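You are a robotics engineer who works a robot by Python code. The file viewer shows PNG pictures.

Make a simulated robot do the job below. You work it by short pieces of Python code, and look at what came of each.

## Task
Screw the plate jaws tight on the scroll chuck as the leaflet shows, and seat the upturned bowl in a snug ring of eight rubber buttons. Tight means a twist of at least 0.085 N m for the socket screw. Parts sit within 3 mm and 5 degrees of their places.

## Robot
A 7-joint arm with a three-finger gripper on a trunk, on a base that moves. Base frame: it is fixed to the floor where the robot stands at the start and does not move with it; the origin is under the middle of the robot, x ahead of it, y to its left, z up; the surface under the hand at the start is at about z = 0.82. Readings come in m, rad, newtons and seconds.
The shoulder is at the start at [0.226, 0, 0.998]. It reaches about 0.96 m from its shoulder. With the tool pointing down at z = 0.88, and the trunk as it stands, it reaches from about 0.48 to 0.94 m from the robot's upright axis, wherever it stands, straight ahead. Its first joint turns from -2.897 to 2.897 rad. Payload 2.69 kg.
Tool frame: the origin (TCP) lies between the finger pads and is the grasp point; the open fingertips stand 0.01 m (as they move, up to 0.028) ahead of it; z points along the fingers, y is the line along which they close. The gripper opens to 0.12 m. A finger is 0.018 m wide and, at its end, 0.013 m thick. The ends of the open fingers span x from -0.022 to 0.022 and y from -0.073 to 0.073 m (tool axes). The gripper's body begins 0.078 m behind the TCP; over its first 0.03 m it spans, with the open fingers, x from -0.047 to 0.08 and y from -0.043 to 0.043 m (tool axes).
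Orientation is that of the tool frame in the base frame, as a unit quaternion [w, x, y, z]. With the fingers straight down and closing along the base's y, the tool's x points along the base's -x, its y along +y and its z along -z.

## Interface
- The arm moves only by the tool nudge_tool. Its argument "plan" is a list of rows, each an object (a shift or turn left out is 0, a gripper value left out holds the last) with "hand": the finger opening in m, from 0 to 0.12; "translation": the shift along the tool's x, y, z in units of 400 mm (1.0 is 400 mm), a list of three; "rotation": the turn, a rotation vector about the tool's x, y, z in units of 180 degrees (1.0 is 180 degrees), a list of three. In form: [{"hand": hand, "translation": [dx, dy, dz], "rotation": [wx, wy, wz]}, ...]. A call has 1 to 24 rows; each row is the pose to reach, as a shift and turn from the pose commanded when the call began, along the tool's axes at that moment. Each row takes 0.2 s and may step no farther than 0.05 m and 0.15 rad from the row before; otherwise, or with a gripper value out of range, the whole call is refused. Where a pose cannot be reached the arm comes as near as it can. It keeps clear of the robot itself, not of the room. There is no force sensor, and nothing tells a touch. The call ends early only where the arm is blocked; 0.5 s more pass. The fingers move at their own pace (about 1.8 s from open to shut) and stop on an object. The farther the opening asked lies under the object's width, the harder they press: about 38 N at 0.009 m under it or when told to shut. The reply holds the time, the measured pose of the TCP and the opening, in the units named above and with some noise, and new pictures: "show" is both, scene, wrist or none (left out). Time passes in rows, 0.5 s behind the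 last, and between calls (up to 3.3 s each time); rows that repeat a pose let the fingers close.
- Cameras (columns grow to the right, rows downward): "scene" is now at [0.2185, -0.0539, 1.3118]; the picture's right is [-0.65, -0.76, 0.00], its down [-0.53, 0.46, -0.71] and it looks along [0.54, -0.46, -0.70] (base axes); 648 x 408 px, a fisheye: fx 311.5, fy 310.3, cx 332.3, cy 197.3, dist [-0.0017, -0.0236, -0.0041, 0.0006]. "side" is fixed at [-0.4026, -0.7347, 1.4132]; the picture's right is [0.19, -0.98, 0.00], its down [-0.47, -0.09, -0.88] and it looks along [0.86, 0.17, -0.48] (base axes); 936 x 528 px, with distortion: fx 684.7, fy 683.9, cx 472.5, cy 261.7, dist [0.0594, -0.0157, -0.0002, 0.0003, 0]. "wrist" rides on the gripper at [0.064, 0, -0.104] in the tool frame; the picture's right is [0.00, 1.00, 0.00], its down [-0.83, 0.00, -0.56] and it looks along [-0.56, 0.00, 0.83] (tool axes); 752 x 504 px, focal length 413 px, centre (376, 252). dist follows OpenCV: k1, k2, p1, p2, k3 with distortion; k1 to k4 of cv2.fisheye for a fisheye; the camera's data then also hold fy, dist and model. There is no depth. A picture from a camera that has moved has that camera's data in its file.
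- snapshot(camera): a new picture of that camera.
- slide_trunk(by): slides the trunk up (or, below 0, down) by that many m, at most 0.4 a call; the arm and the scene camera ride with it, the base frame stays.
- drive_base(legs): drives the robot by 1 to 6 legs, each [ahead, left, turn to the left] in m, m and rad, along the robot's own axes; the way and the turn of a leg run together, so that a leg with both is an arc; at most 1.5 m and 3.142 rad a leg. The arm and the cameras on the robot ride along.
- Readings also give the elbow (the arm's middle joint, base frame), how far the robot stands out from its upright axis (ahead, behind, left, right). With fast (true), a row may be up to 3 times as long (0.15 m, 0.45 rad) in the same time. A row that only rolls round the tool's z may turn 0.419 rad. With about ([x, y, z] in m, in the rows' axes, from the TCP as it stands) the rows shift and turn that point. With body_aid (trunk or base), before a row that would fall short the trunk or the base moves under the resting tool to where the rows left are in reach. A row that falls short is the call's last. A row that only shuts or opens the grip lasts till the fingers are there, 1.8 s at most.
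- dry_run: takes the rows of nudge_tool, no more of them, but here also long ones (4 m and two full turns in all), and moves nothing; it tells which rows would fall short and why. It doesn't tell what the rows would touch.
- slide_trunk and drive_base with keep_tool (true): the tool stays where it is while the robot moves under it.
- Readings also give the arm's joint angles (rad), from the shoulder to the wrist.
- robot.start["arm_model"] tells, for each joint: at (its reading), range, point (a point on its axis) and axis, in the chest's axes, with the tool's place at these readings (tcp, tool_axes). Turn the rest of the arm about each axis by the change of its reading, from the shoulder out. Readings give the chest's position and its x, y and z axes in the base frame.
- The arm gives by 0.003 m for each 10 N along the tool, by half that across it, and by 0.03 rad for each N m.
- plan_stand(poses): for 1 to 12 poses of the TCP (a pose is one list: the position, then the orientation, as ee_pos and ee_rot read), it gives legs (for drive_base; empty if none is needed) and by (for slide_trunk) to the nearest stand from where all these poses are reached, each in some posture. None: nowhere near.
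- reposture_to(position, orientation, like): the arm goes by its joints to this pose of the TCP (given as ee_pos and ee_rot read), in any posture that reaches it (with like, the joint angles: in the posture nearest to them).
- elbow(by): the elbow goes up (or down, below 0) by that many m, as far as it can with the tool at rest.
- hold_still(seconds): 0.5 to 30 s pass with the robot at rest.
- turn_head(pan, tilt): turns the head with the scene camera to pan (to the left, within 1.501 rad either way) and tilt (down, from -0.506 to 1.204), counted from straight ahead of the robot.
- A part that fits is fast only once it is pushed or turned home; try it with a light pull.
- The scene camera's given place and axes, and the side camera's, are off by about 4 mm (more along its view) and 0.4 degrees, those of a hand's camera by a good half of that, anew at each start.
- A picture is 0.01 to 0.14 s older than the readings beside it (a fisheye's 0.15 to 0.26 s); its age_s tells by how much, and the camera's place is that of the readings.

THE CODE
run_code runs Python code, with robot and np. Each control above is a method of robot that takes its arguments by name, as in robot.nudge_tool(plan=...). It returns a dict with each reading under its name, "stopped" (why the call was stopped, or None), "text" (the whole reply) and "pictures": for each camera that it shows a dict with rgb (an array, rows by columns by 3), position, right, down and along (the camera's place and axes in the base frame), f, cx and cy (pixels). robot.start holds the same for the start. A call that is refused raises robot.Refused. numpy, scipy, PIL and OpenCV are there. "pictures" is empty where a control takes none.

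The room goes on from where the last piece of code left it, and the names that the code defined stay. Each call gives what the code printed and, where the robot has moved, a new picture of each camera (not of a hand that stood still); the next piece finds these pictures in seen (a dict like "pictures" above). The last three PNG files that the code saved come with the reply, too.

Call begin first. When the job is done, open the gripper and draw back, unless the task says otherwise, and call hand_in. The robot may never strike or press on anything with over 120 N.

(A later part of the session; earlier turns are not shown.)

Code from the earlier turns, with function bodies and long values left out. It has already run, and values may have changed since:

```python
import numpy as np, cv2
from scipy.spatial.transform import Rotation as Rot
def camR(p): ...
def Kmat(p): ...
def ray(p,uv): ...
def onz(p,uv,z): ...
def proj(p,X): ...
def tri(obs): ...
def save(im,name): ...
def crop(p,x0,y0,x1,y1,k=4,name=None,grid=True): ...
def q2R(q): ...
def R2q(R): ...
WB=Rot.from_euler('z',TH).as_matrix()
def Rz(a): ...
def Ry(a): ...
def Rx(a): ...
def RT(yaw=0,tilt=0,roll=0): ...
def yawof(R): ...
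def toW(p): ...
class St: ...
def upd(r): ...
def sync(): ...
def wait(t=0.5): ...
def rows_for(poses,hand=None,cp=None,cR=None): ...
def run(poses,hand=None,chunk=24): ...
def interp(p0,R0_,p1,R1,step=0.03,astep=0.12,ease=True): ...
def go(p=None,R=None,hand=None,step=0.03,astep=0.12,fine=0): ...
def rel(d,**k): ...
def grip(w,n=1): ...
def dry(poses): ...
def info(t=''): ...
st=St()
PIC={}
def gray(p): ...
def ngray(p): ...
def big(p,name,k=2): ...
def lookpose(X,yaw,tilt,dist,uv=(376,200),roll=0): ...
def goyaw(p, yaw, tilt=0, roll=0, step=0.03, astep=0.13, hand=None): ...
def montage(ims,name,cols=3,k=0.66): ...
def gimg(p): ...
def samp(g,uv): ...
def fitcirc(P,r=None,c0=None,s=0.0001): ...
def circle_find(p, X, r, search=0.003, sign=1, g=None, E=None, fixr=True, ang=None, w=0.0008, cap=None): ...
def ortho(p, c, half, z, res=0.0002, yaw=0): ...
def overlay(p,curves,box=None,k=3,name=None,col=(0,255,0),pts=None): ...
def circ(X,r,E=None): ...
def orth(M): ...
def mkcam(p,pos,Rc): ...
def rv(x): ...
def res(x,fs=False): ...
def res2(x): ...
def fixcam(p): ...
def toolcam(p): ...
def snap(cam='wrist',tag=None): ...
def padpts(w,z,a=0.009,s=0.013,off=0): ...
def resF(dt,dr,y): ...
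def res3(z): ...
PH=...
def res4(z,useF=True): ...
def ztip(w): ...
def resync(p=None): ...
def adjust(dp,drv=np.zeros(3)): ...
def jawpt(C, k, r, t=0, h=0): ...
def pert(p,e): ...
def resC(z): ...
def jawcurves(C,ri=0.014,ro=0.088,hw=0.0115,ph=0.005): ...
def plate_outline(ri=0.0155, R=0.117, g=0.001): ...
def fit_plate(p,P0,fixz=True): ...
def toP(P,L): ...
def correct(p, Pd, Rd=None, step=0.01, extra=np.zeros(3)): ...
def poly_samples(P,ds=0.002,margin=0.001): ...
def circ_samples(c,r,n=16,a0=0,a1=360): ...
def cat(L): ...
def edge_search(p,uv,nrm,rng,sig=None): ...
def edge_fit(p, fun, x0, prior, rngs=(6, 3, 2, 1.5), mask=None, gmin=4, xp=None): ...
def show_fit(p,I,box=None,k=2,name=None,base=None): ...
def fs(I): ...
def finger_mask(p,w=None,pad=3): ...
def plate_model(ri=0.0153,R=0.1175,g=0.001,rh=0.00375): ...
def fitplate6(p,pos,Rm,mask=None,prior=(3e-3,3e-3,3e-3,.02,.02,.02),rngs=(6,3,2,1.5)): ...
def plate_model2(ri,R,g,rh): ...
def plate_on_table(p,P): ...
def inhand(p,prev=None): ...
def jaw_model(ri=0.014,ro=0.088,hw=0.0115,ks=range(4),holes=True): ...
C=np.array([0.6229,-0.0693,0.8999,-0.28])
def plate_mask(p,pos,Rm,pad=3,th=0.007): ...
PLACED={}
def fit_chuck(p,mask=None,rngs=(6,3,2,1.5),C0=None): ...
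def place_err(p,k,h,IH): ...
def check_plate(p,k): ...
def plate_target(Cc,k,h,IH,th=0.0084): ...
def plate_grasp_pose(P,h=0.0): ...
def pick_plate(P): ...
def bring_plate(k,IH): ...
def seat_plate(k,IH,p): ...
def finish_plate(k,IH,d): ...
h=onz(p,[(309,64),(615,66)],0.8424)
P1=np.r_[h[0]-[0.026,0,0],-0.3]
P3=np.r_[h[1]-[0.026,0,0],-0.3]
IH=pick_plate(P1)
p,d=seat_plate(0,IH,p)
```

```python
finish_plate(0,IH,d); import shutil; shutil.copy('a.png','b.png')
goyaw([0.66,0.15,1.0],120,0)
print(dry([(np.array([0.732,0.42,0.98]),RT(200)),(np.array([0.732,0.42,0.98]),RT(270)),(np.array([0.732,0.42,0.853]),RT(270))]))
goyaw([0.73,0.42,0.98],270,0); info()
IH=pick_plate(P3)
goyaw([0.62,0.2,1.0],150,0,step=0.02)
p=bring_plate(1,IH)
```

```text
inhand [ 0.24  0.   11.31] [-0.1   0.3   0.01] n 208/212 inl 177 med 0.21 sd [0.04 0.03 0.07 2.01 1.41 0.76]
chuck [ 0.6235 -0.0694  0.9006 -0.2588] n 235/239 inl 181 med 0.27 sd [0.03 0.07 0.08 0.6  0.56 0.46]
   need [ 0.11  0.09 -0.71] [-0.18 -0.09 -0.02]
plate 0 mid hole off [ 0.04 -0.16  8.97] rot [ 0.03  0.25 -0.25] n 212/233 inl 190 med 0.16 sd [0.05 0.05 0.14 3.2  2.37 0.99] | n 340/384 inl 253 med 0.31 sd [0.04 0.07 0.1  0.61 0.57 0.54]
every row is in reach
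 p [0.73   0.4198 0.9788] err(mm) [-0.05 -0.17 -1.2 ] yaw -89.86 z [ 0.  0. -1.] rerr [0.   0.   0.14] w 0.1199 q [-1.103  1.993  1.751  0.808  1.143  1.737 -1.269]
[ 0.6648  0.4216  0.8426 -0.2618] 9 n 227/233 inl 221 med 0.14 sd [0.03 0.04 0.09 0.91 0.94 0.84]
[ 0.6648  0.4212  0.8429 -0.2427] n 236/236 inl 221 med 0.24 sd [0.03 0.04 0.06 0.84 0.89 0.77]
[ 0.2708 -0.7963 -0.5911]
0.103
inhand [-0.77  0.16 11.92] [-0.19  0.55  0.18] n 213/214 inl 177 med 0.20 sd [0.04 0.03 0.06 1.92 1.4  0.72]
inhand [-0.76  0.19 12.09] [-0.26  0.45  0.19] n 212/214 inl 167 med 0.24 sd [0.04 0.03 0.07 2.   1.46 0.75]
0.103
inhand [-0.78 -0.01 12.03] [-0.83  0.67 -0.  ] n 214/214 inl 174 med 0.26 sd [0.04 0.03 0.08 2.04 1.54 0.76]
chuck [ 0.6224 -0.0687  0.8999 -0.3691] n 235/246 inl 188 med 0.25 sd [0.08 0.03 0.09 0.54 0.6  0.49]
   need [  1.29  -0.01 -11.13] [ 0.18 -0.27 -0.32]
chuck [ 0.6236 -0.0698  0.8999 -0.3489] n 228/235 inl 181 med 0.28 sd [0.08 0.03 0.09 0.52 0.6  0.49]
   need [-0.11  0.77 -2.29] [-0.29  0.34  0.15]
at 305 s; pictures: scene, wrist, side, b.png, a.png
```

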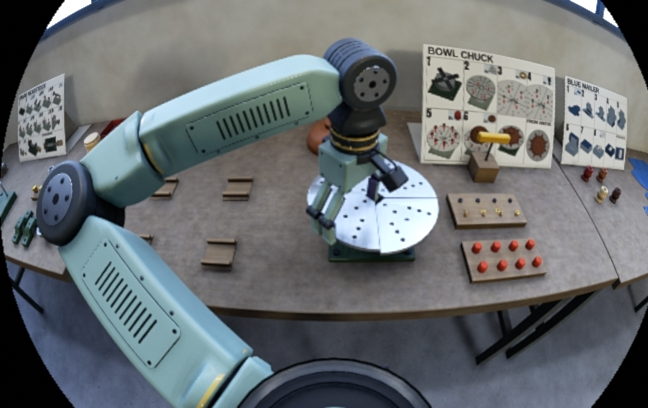

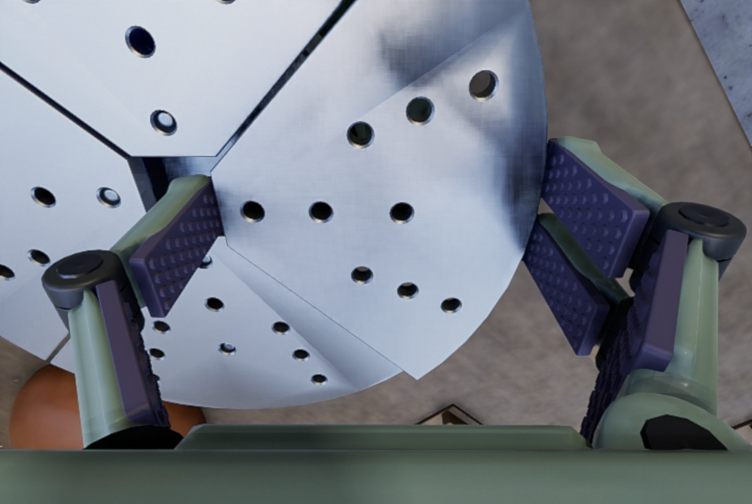

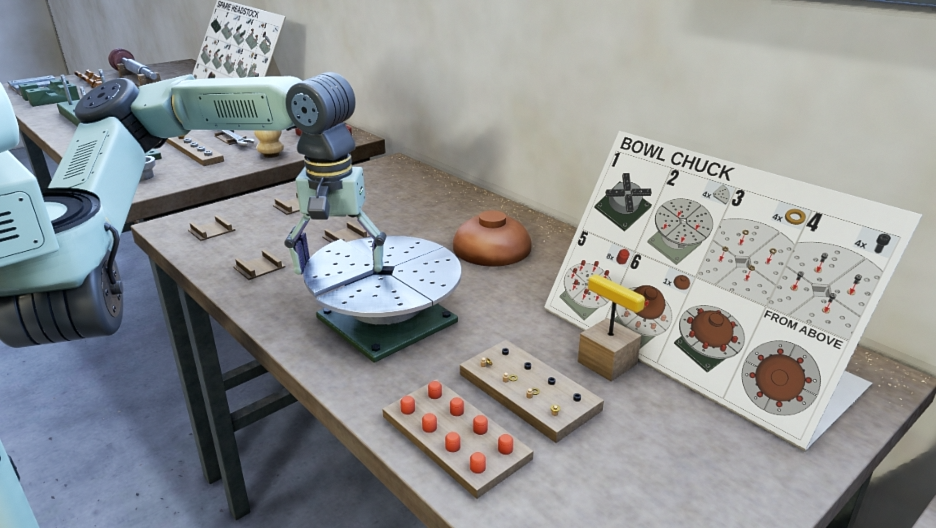

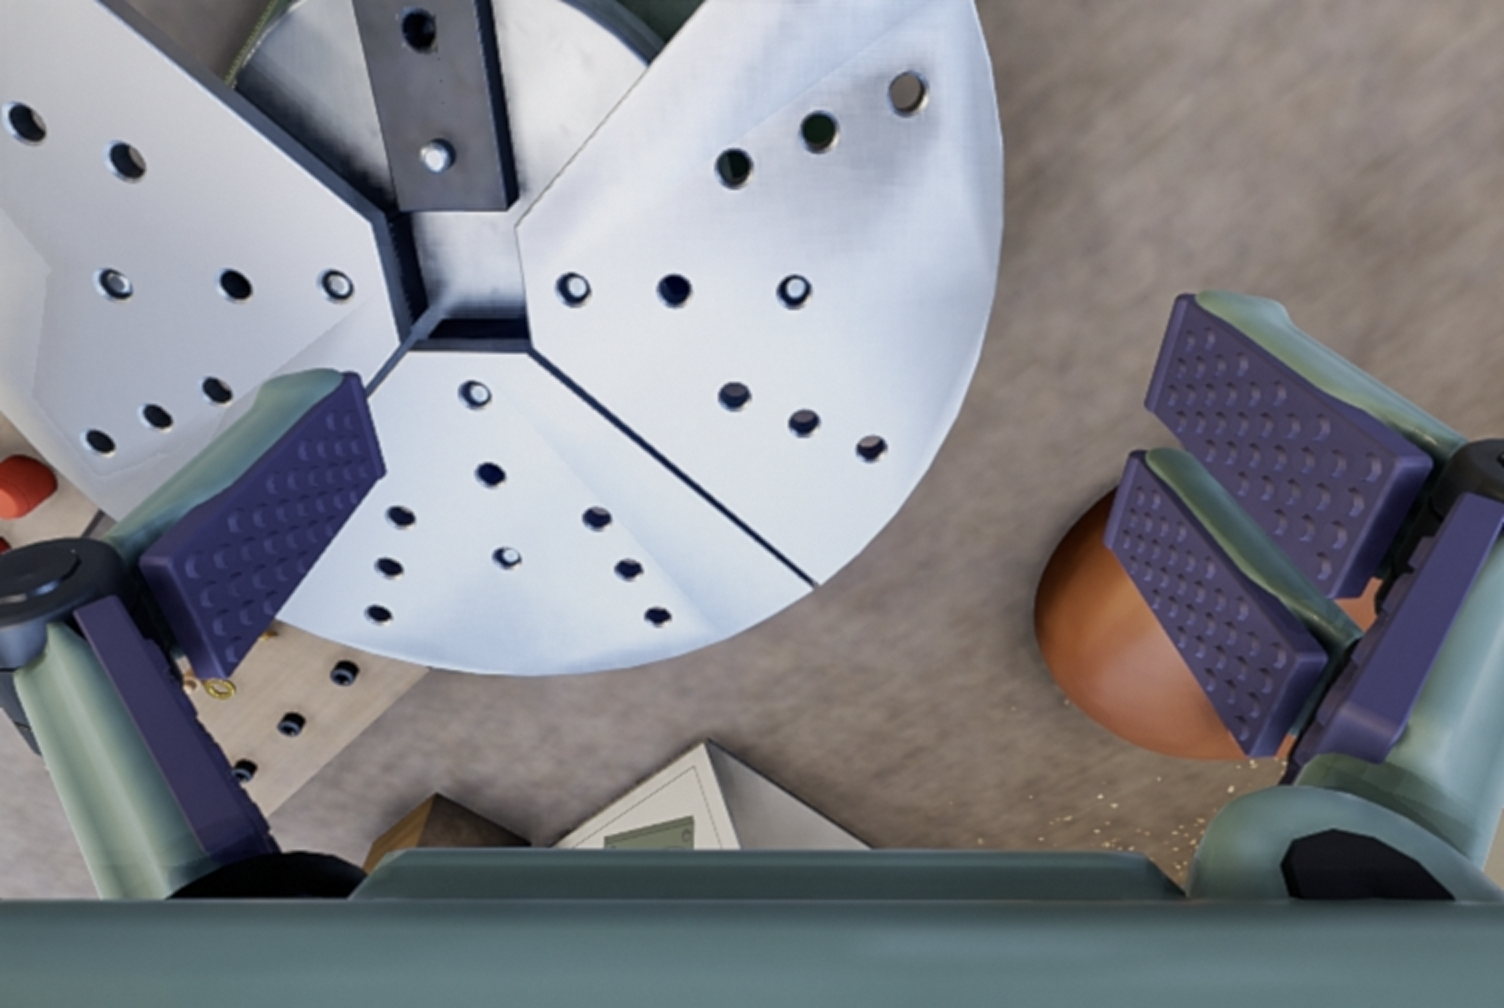

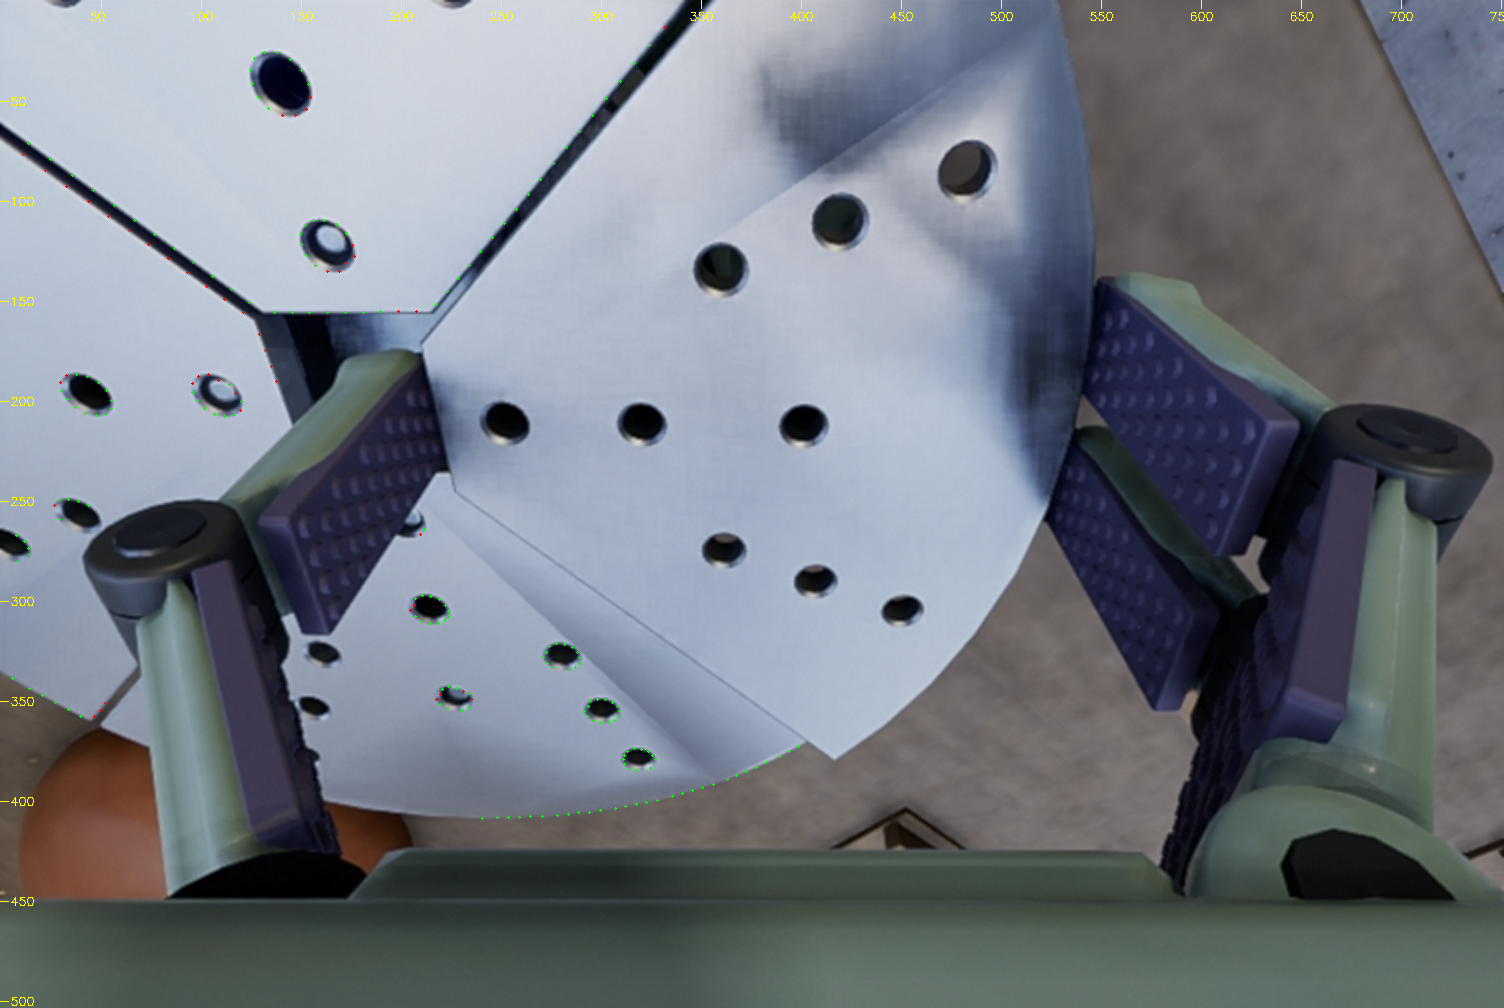

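```python
p,d=seat_plate(1,IH,p); crop(p,200,150,460,270,5,'a.png')
```

```text
chuck [ 0.6236 -0.0698  0.8999 -0.3489] n 228/235 inl 181 med 0.28 sd [0.08 0.03 0.09 0.52 0.6  0.49]
   need [-0.11  0.77 -2.59] [-0.29  0.34  0.15]
chuck [ 0.6218 -0.07    0.8992 -0.3291] n 225/232 inl 157 med 0.30 sd [0.08 0.03 0.09 0.55 0.6  0.48]
   need [-0.59  0.72 -0.95] [ 0.12 -0.22  0.25]
chuck [ 0.6225 -0.0704  0.8999 -0.3622] n 226/232 inl 170 med 0.32 sd [0.08 0.03 0.09 0.55 0.61 0.49]
   need [-0.49 -0.81 -0.01] [ 0.24 -0.2   0.23]
chuck [ 0.6223 -0.0692  0.8994 -0.3483] n 225/234 inl 167 med 0.29 sd [0.08 0.03 0.09 0.55 0.6  0.49]
   need [ 0.26  0.25 -0.22] [ 0.14 -0.21  0.23]
chuck [ 0.6223 -0.0692  0.8994 -0.3483] n 225/234 inl 167 med 0.29 sd [0.08 0.03 0.09 0.55 0.6  0.49]
   need [ 0.26  0.25 -3.42] [ 0.14 -0.21  0.23]
inhand [-0.71  0.01 11.83] [-0.26  0.47  0.13] n 212/212 inl 192 med 0.26 sd [0.04 0.03 0.08 1.97 1.53 0.78]
chuck [ 0.6223 -0.07    0.8997 -0.3322] n 221/228 inl 168 med 0.36 sd [0.08 0.03 0.09 0.56 0.6  0.46]
   need [ 0.13 -0.16 -1.35] [ 0.19 -0.26  0.21]
inhand [-0.68  0.04 11.81] [-0.19  0.44  0.15] n 210/212 inl 190 med 0.25 sd [0.04 0.03 0.08 1.98 1.51 0.78]
chuck [ 0.6239 -0.0696  0.9002 -0.2926] n 223/239 inl 154 med 0.32 sd [0.08 0.03 0.09 0.55 0.61 0.41]
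   need [-0.19 -0.15 -1.09] [ 0.16 -0.27  0.27]
at 311 s; pictures: scene, wrist, side, a.png
```

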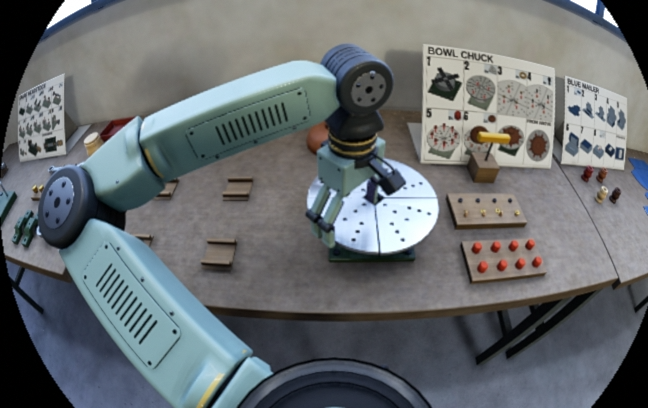

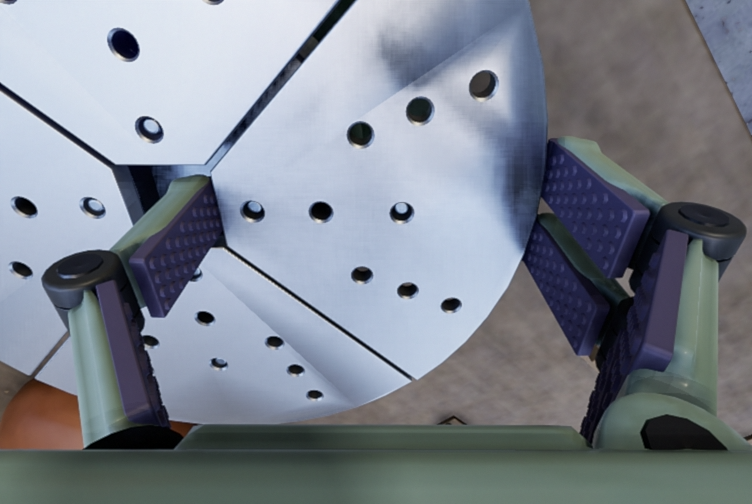

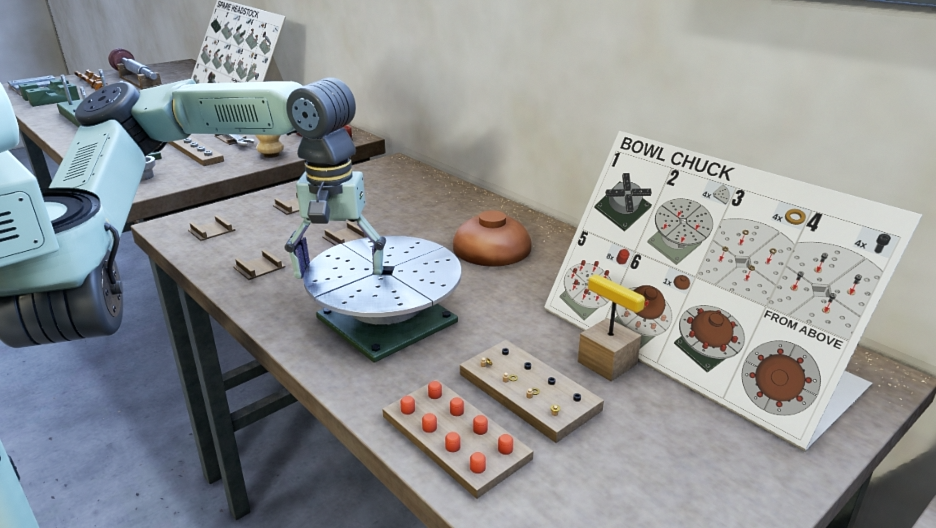

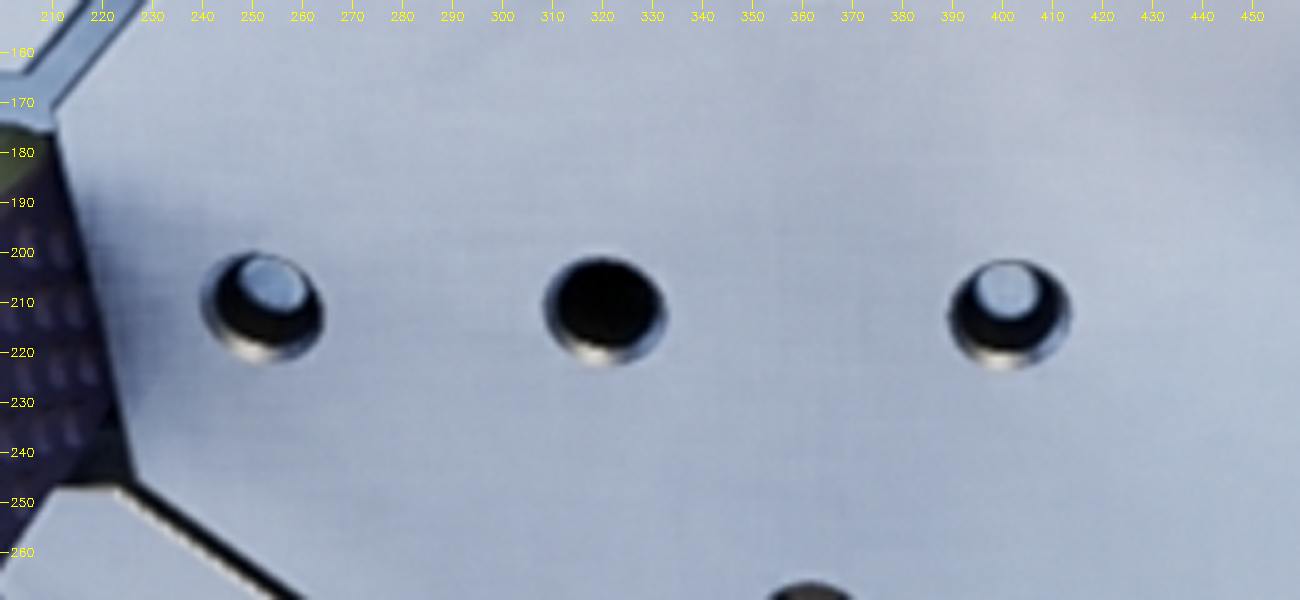

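```python
rel([0,0,d[2]-0.002],step=0.002); wait(); p=snap(); ih=inhand(p,IH); place_err(p,1,0,ih)
grip(0.112,2); wait()
rel([0,0,0.02],step=0.005); rel([0,0,0.05],step=0.02,hand=0.12)
PLACED[1]=(np.array([0,0,0.0084]),Rz(135))
TC=np.array([0.623,-0.069,0.908]); DS=[]
for i,v in enumerate([(45,-10,.22,(376,220)),(135,-10,.22,(376,220)),(225,-10,.22,(376,220)),(90,-15,.25,(376,220)),(-45,-10,.22,(376,220)),(0,-15,.25,(376,220))]):
    pp,R=lookpose(TC,*v); assert pp[2]>0.97; goyaw(pp,v[0],v[1]); wait(0.5); p=snap(tag='ds%d'%i); DS.append(p)
    Cc,I=fit_chuck(p); print(Cc,fs(I),np.round((p['TP']-st.cp)*1e3,2),np.round(np.degrees(Rot.from_matrix(p['TR']@st.cR.T).as_rotvec()),2))
    for k in range(4):
        pos,Rm,I=fitplate6(p,Cc[:3]+[0,0,0.0084],Rz(Cc[3]+45+90*k),finger_mask(p),prior=(1e-3,1e-3,1e-3,.002,.002,.01),rngs=(3,2,1.5))
        a=Rz(-Cc[3])@(pos-Cc[:3]); b=Rz(-Cc[3])@Rm
        print('   ',k,np.round((a+b@PH[1]-Rz(45+90*k)@PH[1])*1e3,2),np.round(np.degrees(Rot.from_matrix(Rz(-45-90*k)@b).as_rotvec()),2),I['inl'],I['n'])
big(DS[-1],'a.png')
```

```text
inhand [-0.65  0.06 11.8 ] [-0.18  0.42  0.17] n 212/212 inl 191 med 0.28 sd [0.04 0.03 0.07 1.97 1.48 0.78]
chuck [ 0.623  -0.068   0.8995 -0.3141] n 235/244 inl 162 med 0.39 sd [0.08 0.03 0.09 0.55 0.61 0.4 ]
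   need [-0.02  0.05 -0.65] [ 0.16 -0.17  0.24]
[ 0.6224 -0.0698  0.8995 -0.3631] n 887/935 inl 645 med 0.41 sd [0.02 0.02 0.05 0.51 0.52 0.31] [-0.41 -1.41  1.42] [-0.02 -0.09  0.06]
    0 [-0.65 -0.93  9.71] [ 0.01 -0.03 -0.19] 207 252
    1 [ 0.15 -0.26  9.13] [-0.11 -0.04 -0.06] 181 222
    2 [0.09 0.18 8.62] [0.07 0.03 0.35] 179 205
    3 [-0.62  0.06  9.16] [ 0.05  0.02 -0.03] 215 234
[ 0.6216 -0.0695  0.9008 -0.3561] n 865/930 inl 603 med 0.38 sd [0.02 0.02 0.05 0.54 0.52 0.29] [-0.99  0.48  1.66] [ 0.01  0.13 -0.25]
    0 [ 0.08 -0.51  8.95] [ 0.06 -0.03 -0.16] 196 225
    1 [ 1.03 -0.53 10.02] [ 0.03 -0.   -0.13] 179 258
    2 [0.64 0.18 9.13] [ 0.03 -0.03  0.54] 170 219
    3 [-0.15  0.02  8.56] [ 0.02 -0.01  0.02] 178 201
[ 0.6221 -0.0703  0.8994 -0.4718] n 857/935 inl 653 med 0.32 sd [0.02 0.02 0.05 0.51 0.52 0.28] [ 0.09 -2.04  0.75] [-0.09 -0.16 -0.24]
    0 [ 0.   -0.15  8.55] [-0.01  0.    0.06] 165 203
    1 [ 0.31 -0.    8.71] [ 0.08 -0.05 -0.18] 187 229
    2 [1.06 0.79 9.78] [ 0.03 -0.07  0.53] 193 249
    3 [-0.13  0.69  9.57] [-0.08 -0.01  0.2 ] 180 216
[ 0.6218 -0.0694  0.8997 -0.3476] n 930/968 inl 657 med 0.37 sd [0.02 0.03 0.06 0.56 0.56 0.32] [-0.08 -0.24 -0.06] [0.22 0.07 0.08]
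    0 [-0.13 -0.65  9.21] [ 0.02 -0.05 -0.23] 201 245
    1 [ 0.37 -0.38  9.43] [-0.01 -0.02 -0.07] 181 244
    2 [0.23 0.09 9.14] [ 0.03 -0.02  0.4 ] 191 230
    3 [-0.31  0.06  8.98] [ 0.01 -0.    0.06] 199 230
[ 0.6222 -0.0703  0.9002 -0.4257] n 875/934 inl 584 med 0.41 sd [0.03 0.03 0.05 0.52 0.51 0.31] [ 0.46 -0.28  1.17] [-0.01  0.03 -0.11]
    0 [-0.62 -0.31  9.3 ] [-0.01 -0.02  0.05] 185 215
    1 [0.08 0.09 8.49] [ 0.02  0.01 -0.04] 177 203
    2 [0.27 0.59 9.4 ] [ 0.07 -0.03  0.38] 194 223
    3 [-0.96  0.75  9.95] [-0.09  0.01  0.18] 210 245
[ 0.622  -0.0694  0.9004 -0.4088] n 942/971 inl 704 med 0.41 sd [0.03 0.02 0.06 0.56 0.56 0.33] [-0.08 -0.81  2.2 ] [ 0.07 -0.15 -0.28]
    0 [-0.71 -0.62  9.65] [-0.02 -0.03 -0.01] 203 242
    1 [ 0.04 -0.04  8.71] [-0.01 -0.   -0.14] 206 239
    2 [0.   0.34 9.16] [ 0.02 -0.    0.38] 211 234
    3 [-0.95  0.29  9.93] [-0.04 -0.02 -0.07] 212 247
at 338 s; pictures: scene, wrist, side, a.png
```

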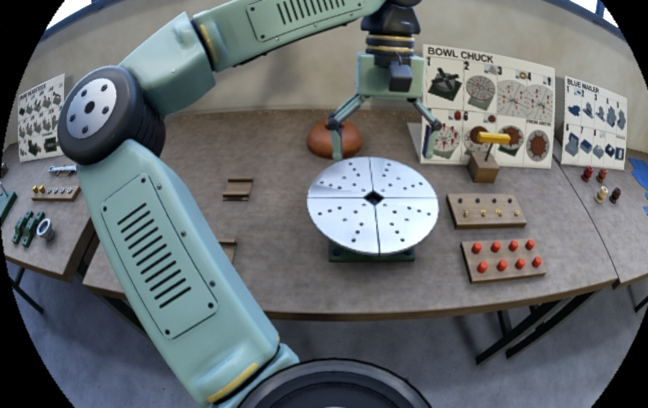

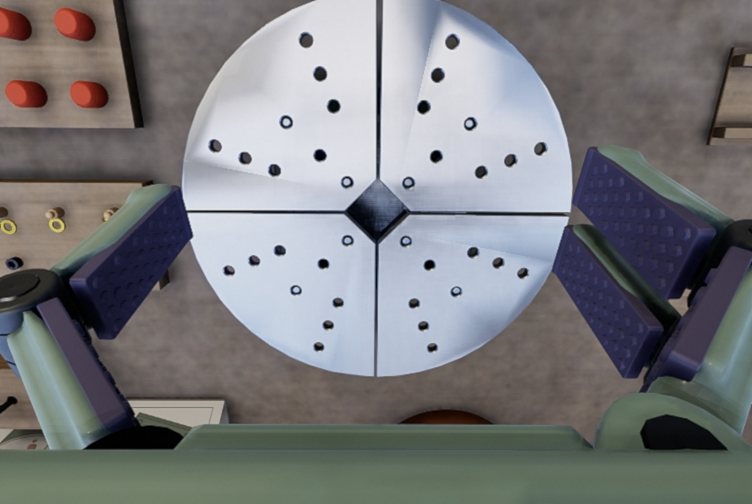

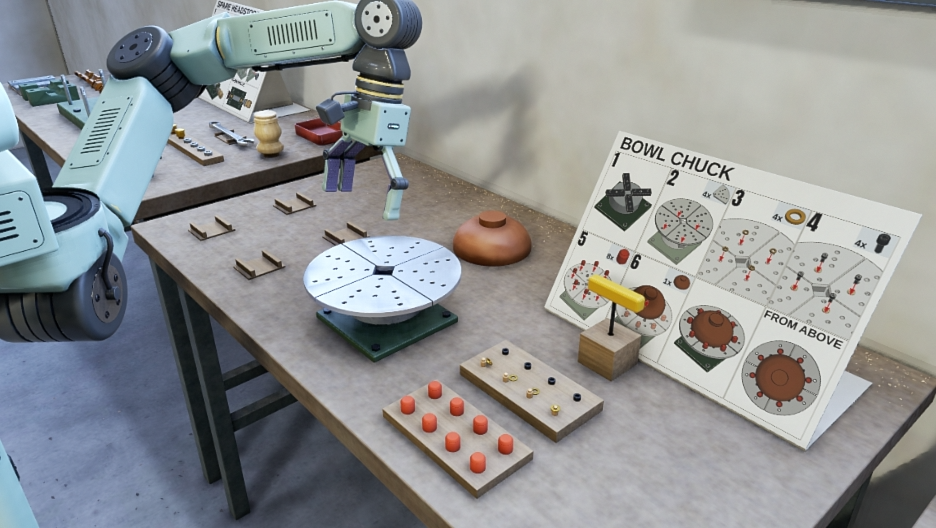

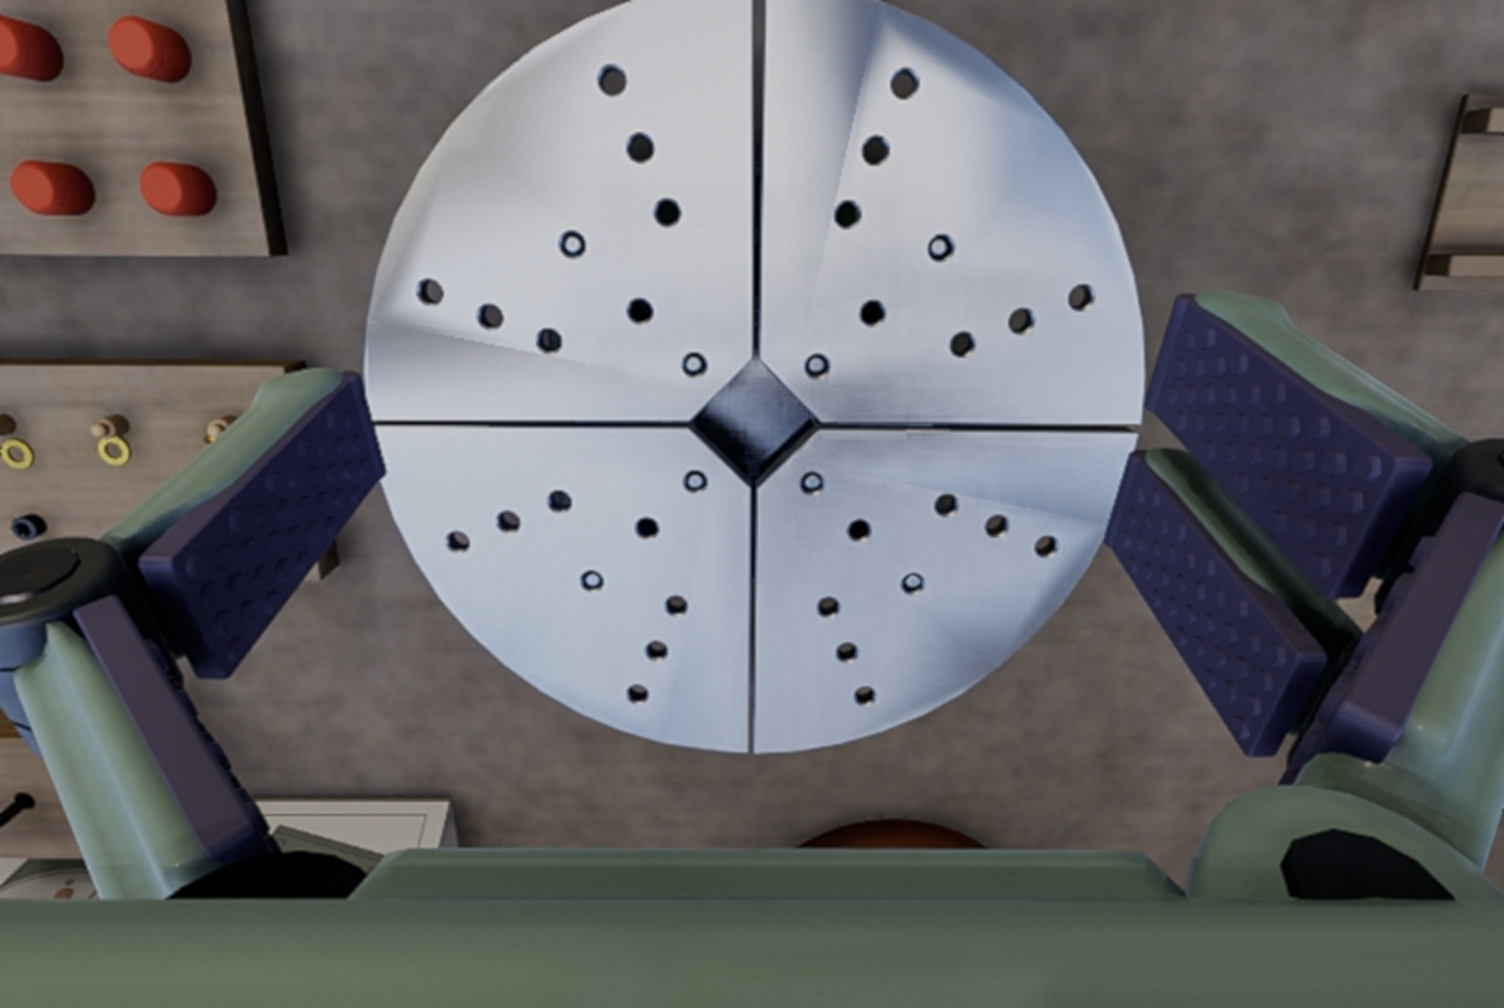

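```python
def disc_model(par):
    X0,T0=plate_model2(*par[:4]); L=[]
    for k in range(4):
        R=Rz(45+90*k+np.degrees(par[6+3*k])); m=Rz(45+90*k)@PH[1]+[par[4+3*k],par[5+3*k],0]
        L.append((m+(X0-PH[1])@R.T,T0@R.T))
    return cat(L)
PAR=[]
for q in DS:
    def fun(x):
        X,T_=disc_model(x[6:]); R=rv(x[3:6]); return q,x[:3]+X@R.T,T_@R.T
    x,I=edge_fit(q,fun,np.r_[C[:2],0.908,0,0,np.radians(-0.3),0.0153,0.1176,0.0013,0.0037,np.zeros(12)],[1e-3]*3+[7e-4]*3+[3e-4]*4+[1.5e-4,1.5e-4,5e-3]*4,mask=finger_mask(q),rngs=(4,2,1.5,1.2))
    PAR.append(x);print(x[:3],np.round(np.degrees(x[3:6]),2),np.round(x[6:]*1e3,2),I['inl'],I['n'],round(I['med'],2))
PAR=np.mean(PAR,0);print(PAR)
DM=disc_model(PAR[6:]); D=np.r_[PAR[:3],np.degrees(PAR[5])]
def hole(Dc,k,j):
    par=PAR[6:]; R=Rz(45+90*k+np.degrees(par[6+3*k])); m=Rz(45+90*k)@PH[1]+[par[4+3*k],par[5+3*k],0]
    return Dc[:3]+Rz(Dc[3])@(m+R@(PH[j]-PH[1]))
def fit_disc(p,mask=None,rngs=(6,3,2,1.5),rp=7e-4,full=False):
    mask=finger_mask(p) if mask is None else mask|finger_mask(p)
    def fun(x):
        R=rv(x[3:6]); return p,x[:3]+DM[0]@R.T,DM[1]@R.T
    x,I=edge_fit(p,fun,np.r_[D[:3],0,0,np.radians(D[3])],[1e-3]*3+[rp]*3,mask=mask,rngs=rngs)
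    return (x if full else np.r_[x[:3],np.degrees(x[5])]),I
def truepose(p,mask=None):
    x,I=fit_disc(p,mask,rp=2e-3,full=True); Rr=Rz(D[3])@rv(x[3:6]).T
    return D[:3]+Rr@(p['TP']-x[:3]),Rr@p['TR'],I
goyaw([0.60,-0.069,0.965],0,0); wait()
p=snap(); t0,Rt0,I=truepose(p); c0=st.cp.copy(); print(t0-c0,fs(I))
for dd in [[0.3,0,0]]*7+[[0,0.3,0]]*7+[[0,0,0.3]]*7:
    rel(np.array(dd)*1e-3); p=snap(); t,Rt,I=truepose(p)
    print(np.round((st.cp-c0)*1e3,2),np.round((t-t0)*1e3,2),np.round(np.degrees(Rot.from_matrix(Rt@Rt0.T).as_rotvec()),2),st.q)
```

```text
[ 0.6224 -0.0697  0.9075] [ 0.06 -0.06 -0.34] [ 15.09 117.89   1.17   3.61   0.05  -0.27  -2.99   0.11   0.17  -2.18   0.01   0.1    5.94  -0.18  -0.    -0.27] 796 915 0.19
[ 0.6216 -0.0694  0.908 ] [ 0.03  0.07 -0.33] [ 15.04 118.26   1.23   3.37  -0.02  -0.19  -2.2    0.14   0.13  -3.98   0.11   0.06   6.52  -0.25  -0.     0.1 ] 822 910 0.23
[ 0.622  -0.0704  0.9066] [-0.09  0.05 -0.32] [ 15.09 118.36   1.19   3.41  -0.06  -0.12  -3.4    0.13   0.07  -5.9    0.15   0.07   6.4   -0.24  -0.04   0.34] 838 912 0.25
[ 0.6218 -0.0693  0.907 ] [ 0.05  0.01 -0.33] [ 15.04 118.22   1.26   3.42   0.05  -0.23  -3.56   0.08   0.13  -2.56   0.09   0.09   5.66  -0.25   0.02   1.71] 927 965 0.2
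[ 0.6223 -0.0705  0.9076] [-0.09 -0.06 -0.32] [ 15.11 118.22   1.11   3.52   0.03  -0.22  -1.72  -0.01   0.21  -2.38   0.13   0.06   5.2   -0.16  -0.08   1.12] 823 927 0.22
[ 0.622  -0.0694  0.9082] [-0.03 -0.08 -0.34] [ 15.16 118.01   1.16   3.52   0.04  -0.3   -1.46   0.08   0.12  -3.76   0.05   0.22   4.56  -0.19  -0.05  -1.84] 918 969 0.17
[ 0.622  -0.0698  0.9075 -0.0001 -0.0002 -0.0058  0.0151  0.1182  0.0012  0.0035  0.     -0.0002 -0.0026  0.0001  0.0001 -0.0035  0.0001  0.0001  0.0057
 -0.0002 -0.      0.0002]
[-0.0007  0.0004  0.0015] n 792/796 inl 598 med 0.36 sd [0.03 0.02 0.04 0.53 0.52 0.31]
[0.3 0.  0. ] [-0.01 -0.07 -0.44] [ 0.03  0.02 -0.01] [-0.951  1.958  1.216  2.054  1.061  1.679  1.953]
[0.6 0.  0. ] [ 0.57  0.04 -0.52] [-0.    0.03  0.01] [-0.951  1.96   1.215  2.051  1.061  1.681  1.955]
[0.9 0.  0. ] [ 1.01 -0.04 -0.43] [ 0.01  0.02 -0.01] [-0.951  1.958  1.216  2.053  1.063  1.681  1.955]
[1.2 0.  0. ] [ 1.84 -1.24 -1.05] [0.02 0.02 0.01] [-0.946  1.958  1.22   2.049  1.063  1.679  1.955]
[1.5 0.  0. ] [ 2.05 -1.11 -1.05] [ 0.03  0.02 -0.  ] [-0.946  1.958  1.22   2.049  1.063  1.679  1.955]
[1.8 0.  0. ] [ 2.01 -1.08 -1.03] [0.03 0.01 0.02] [-0.946  1.958  1.22   2.049  1.063  1.679  1.955]
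[2.1 0.  0. ] [ 1.99 -1.08 -1.02] [0.03 0.01 0.01] [-0.946  1.958  1.22   2.049  1.063  1.679  1.955]
[2.1 0.3 0. ] [ 2.04 -1.05 -0.34] [0.   0.03 0.01] [-0.946  1.96   1.216  2.047  1.063  1.681  1.955]
[2.1 0.6 0. ] [ 2.04 -1.07 -0.  ] [0.02 0.02 0.  ] [-0.946  1.96   1.218  2.047  1.063  1.681  1.955]
[2.1 0.9 0. ] [ 1.97 -0.32 -0.74] [0.04 0.   0.01] [-0.949  1.958  1.218  2.049  1.065  1.681  1.957]
[2.1 1.2 0. ] [ 2.   -0.   -1.08] [0.01 0.02 0.01] [-0.949  1.958  1.218  2.049  1.065  1.681  1.957]
[2.1 1.5 0. ] [ 2.02  0.64 -1.05] [0.03 0.02 0.03] [-0.951  1.957  1.218  2.049  1.065  1.681  1.958]
[2.1 1.8 0. ] [ 1.95  1.   -1.02] [0.02 0.02 0.  ] [-0.951  1.957  1.218  2.051  1.065  1.681  1.958]
[2.1 2.1 0. ] [ 1.96  0.96 -1.03] [0.02 0.02 0.  ] [-0.951  1.957  1.218  2.049  1.065  1.681  1.958]
[2.1 2.1 0.3] [ 1.98  0.97 -1.03] [0.03 0.03 0.01] [-0.951  1.957  1.218  2.049  1.065  1.681  1.958]
[2.1 2.1 0.6] [ 2.01  0.98 -0.41] [0.02 0.02 0.  ] [-0.951  1.958  1.216  2.049  1.063  1.682  1.958]
[2.1 2.1 0.9] [2.62 0.97 0.08] [ 0.03  0.   -0.  ] [-0.949  1.958  1.216  2.046  1.065  1.684  1.96 ]
[2.1 2.1 1.2] [3.02 0.95 0.58] [0.02 0.02 0.01] [-0.949  1.958  1.215  2.044  1.063  1.684  1.96 ]
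[2.1 2.1 1.5] [3.09 1.56 1.03] [ 0.03  0.01 -0.  ] [-0.953  1.958  1.215  2.044  1.063  1.686  1.962]
[2.1 2.1 1.8] [3.   1.46 1.07] [0.02 0.01 0.  ] [-0.949  1.958  1.215  2.044  1.063  1.686  1.96 ]
[2.1 2.1 2.1] [3.09 0.97 1.56] [0.04 0.02 0.01] [-0.949  1.96   1.213  2.042  1.061  1.686  1.96 ]
at 348 s; pictures: scene, wrist, side
```

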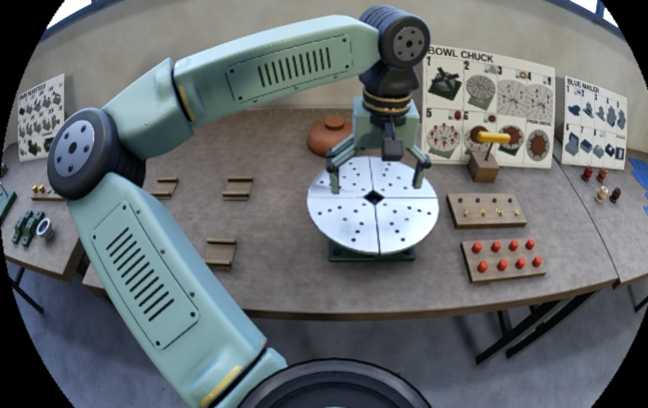

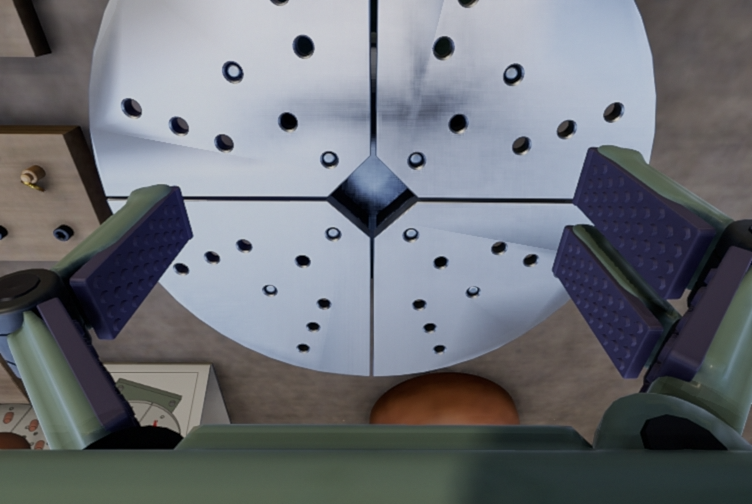

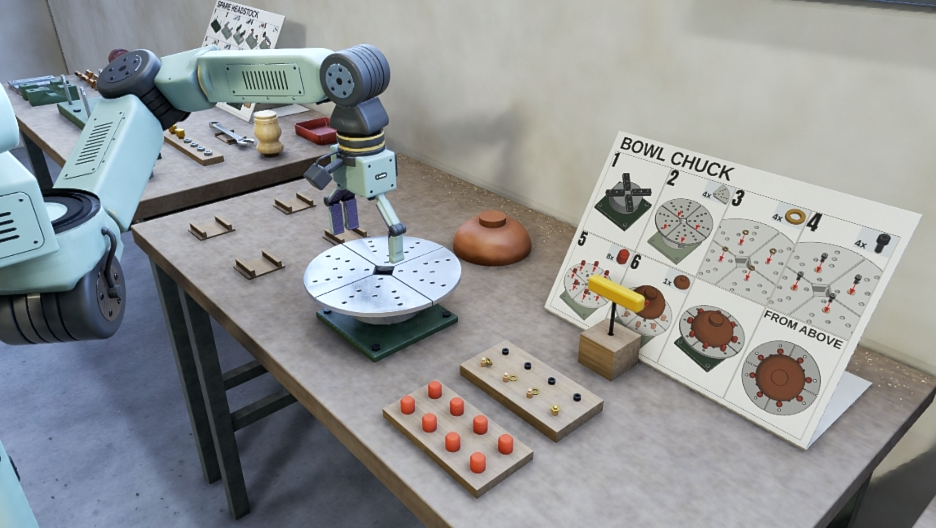

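```python
a,b=PIC['wb1'],PIC['bb1']
for n_,u1,u2 in (('w1',(282.7,125),(266.7,341)),('w2',(381,149.7),(343,349.5)),('w3',(459.5,147),(403.5,347.5)),('w4',(553,143.5),(474,348.5)),('s1',(291.5,209.5),(275,389.5)),('s4',(546,212.5),(474,391.5)),('c1',(232,71),(229,300.5)),('c2',(618.5,76.5),(522,303)),('c3',(252.5,248.5),(245.5,412))):
    print(n_,*tri([(a,u1),(b,u2)]))
goyaw([0.62,-0.2,1.0],0,0); goyaw([0.63,-0.35,0.98],0,0)
WBV=[]
for i,(X,v) in enumerate([((0.66,-0.36,0.845),(0,0,0.16,(376,190))),((0.66,-0.33,0.845),(0,-15,0.15,(376,230))),((0.66,-0.33,0.845),(60,0,0.17,(376,200))),((0.66,-0.34,0.845),(90,10,0.18,(376,210)))]):
    pp,R=lookpose(X,*v); print(pp); assert pp[2]>0.878
    goyaw(pp,v[0],v[1],step=0.02); wait(); WBV.append(snap(tag='wv%d'%i)); info()
big(WBV[1],'a.png'); big(WBV[3],'b.png')
```

```text
w1 [ 0.6394 -0.4055  0.8464] [array([0.8, 0.1]), array([-0.6, -0. ])]
w2 [ 0.6515 -0.3598  0.8385] [array([0.9, 0.2]), array([-0.7, -0.1])]
w3 [ 0.6497 -0.3212  0.8382] [array([1.2, 0.3]), array([-0.9, -0.3])]
w4 [ 0.6468 -0.2773  0.8425] [array([1.4, 0.4]), array([-1. , -0.4])]
s1 [ 0.6814 -0.4053  0.8423] [array([0.4, 0.1]), array([-0.3, -0. ])]
s4 [ 0.6817 -0.274   0.8422] [array([1.7, 0.6]), array([-1.3, -0.6])]
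c1 [ 0.617  -0.429   0.8361] [array([1.1, 0.2]), array([-0.8,  0. ])]
c2 [ 0.617  -0.25    0.8367] [array([1.9, 0.4]), array([-1.3, -0.6])]
c3 [ 0.705  -0.4287  0.8388] [array([0.2, 0. ]), array([-0.1,  0. ])]
[ 0.6562 -0.3598  0.8871]
 p [ 0.6581 -0.3582  0.887 ] err(mm) [ 1.9   1.59 -0.12] yaw -0.33 z [ 0.  0. -1.] rerr [ 0.    0.   -0.33] w 0.1199 q [-0.068  1.871  1.569  1.494  1.272  1.593  1.724]
[ 0.655  -0.3299  0.8736]
Traceback (most recent call last):
  File "code42", line 8, in <module>
    pp,R=lookpose(X,*v); print(pp); assert pp[2]>0.878
                                           ^^^^^^^^^^^
AssertionError
at 354 s; pictures: scene, wrist, side
```

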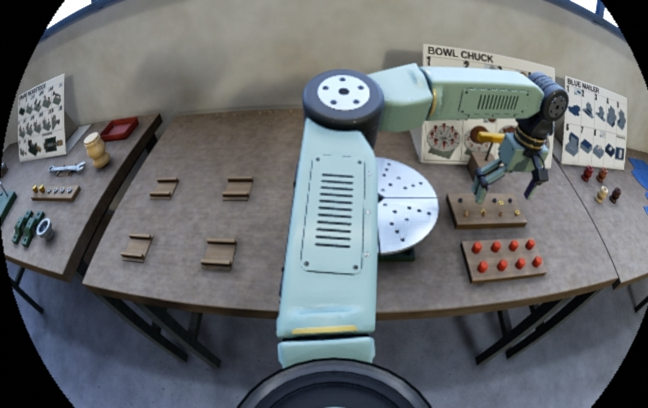

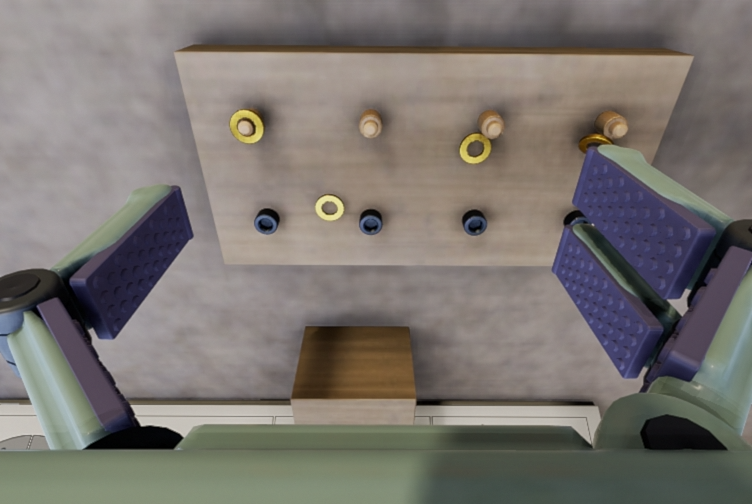

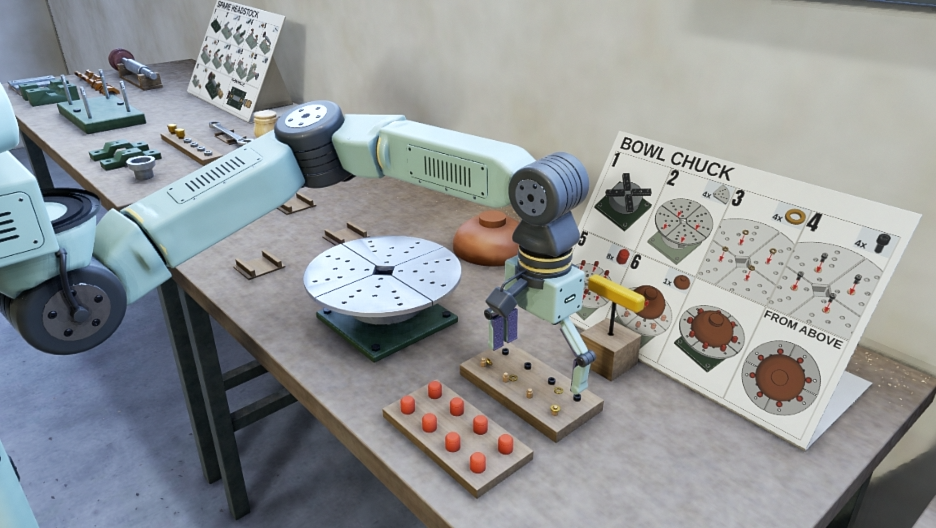

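```python
print(st.r['elbow'],WB@np.array(st.r['elbow']))
ims=[]
for i in range(4):
    wait(2); p=snap(); ims.append(crop(p,220,95,640,245,3))
montage(ims,'a.png',1,1)
crop(DS[-1],0,190,130,280,8,'b.png')
```

```text
[0.4544, -0.3501, 1.1045] [ 0.5736 -0.006   1.1045]
at 362 s; pictures: scene, wrist, side, a.png, b.png
```

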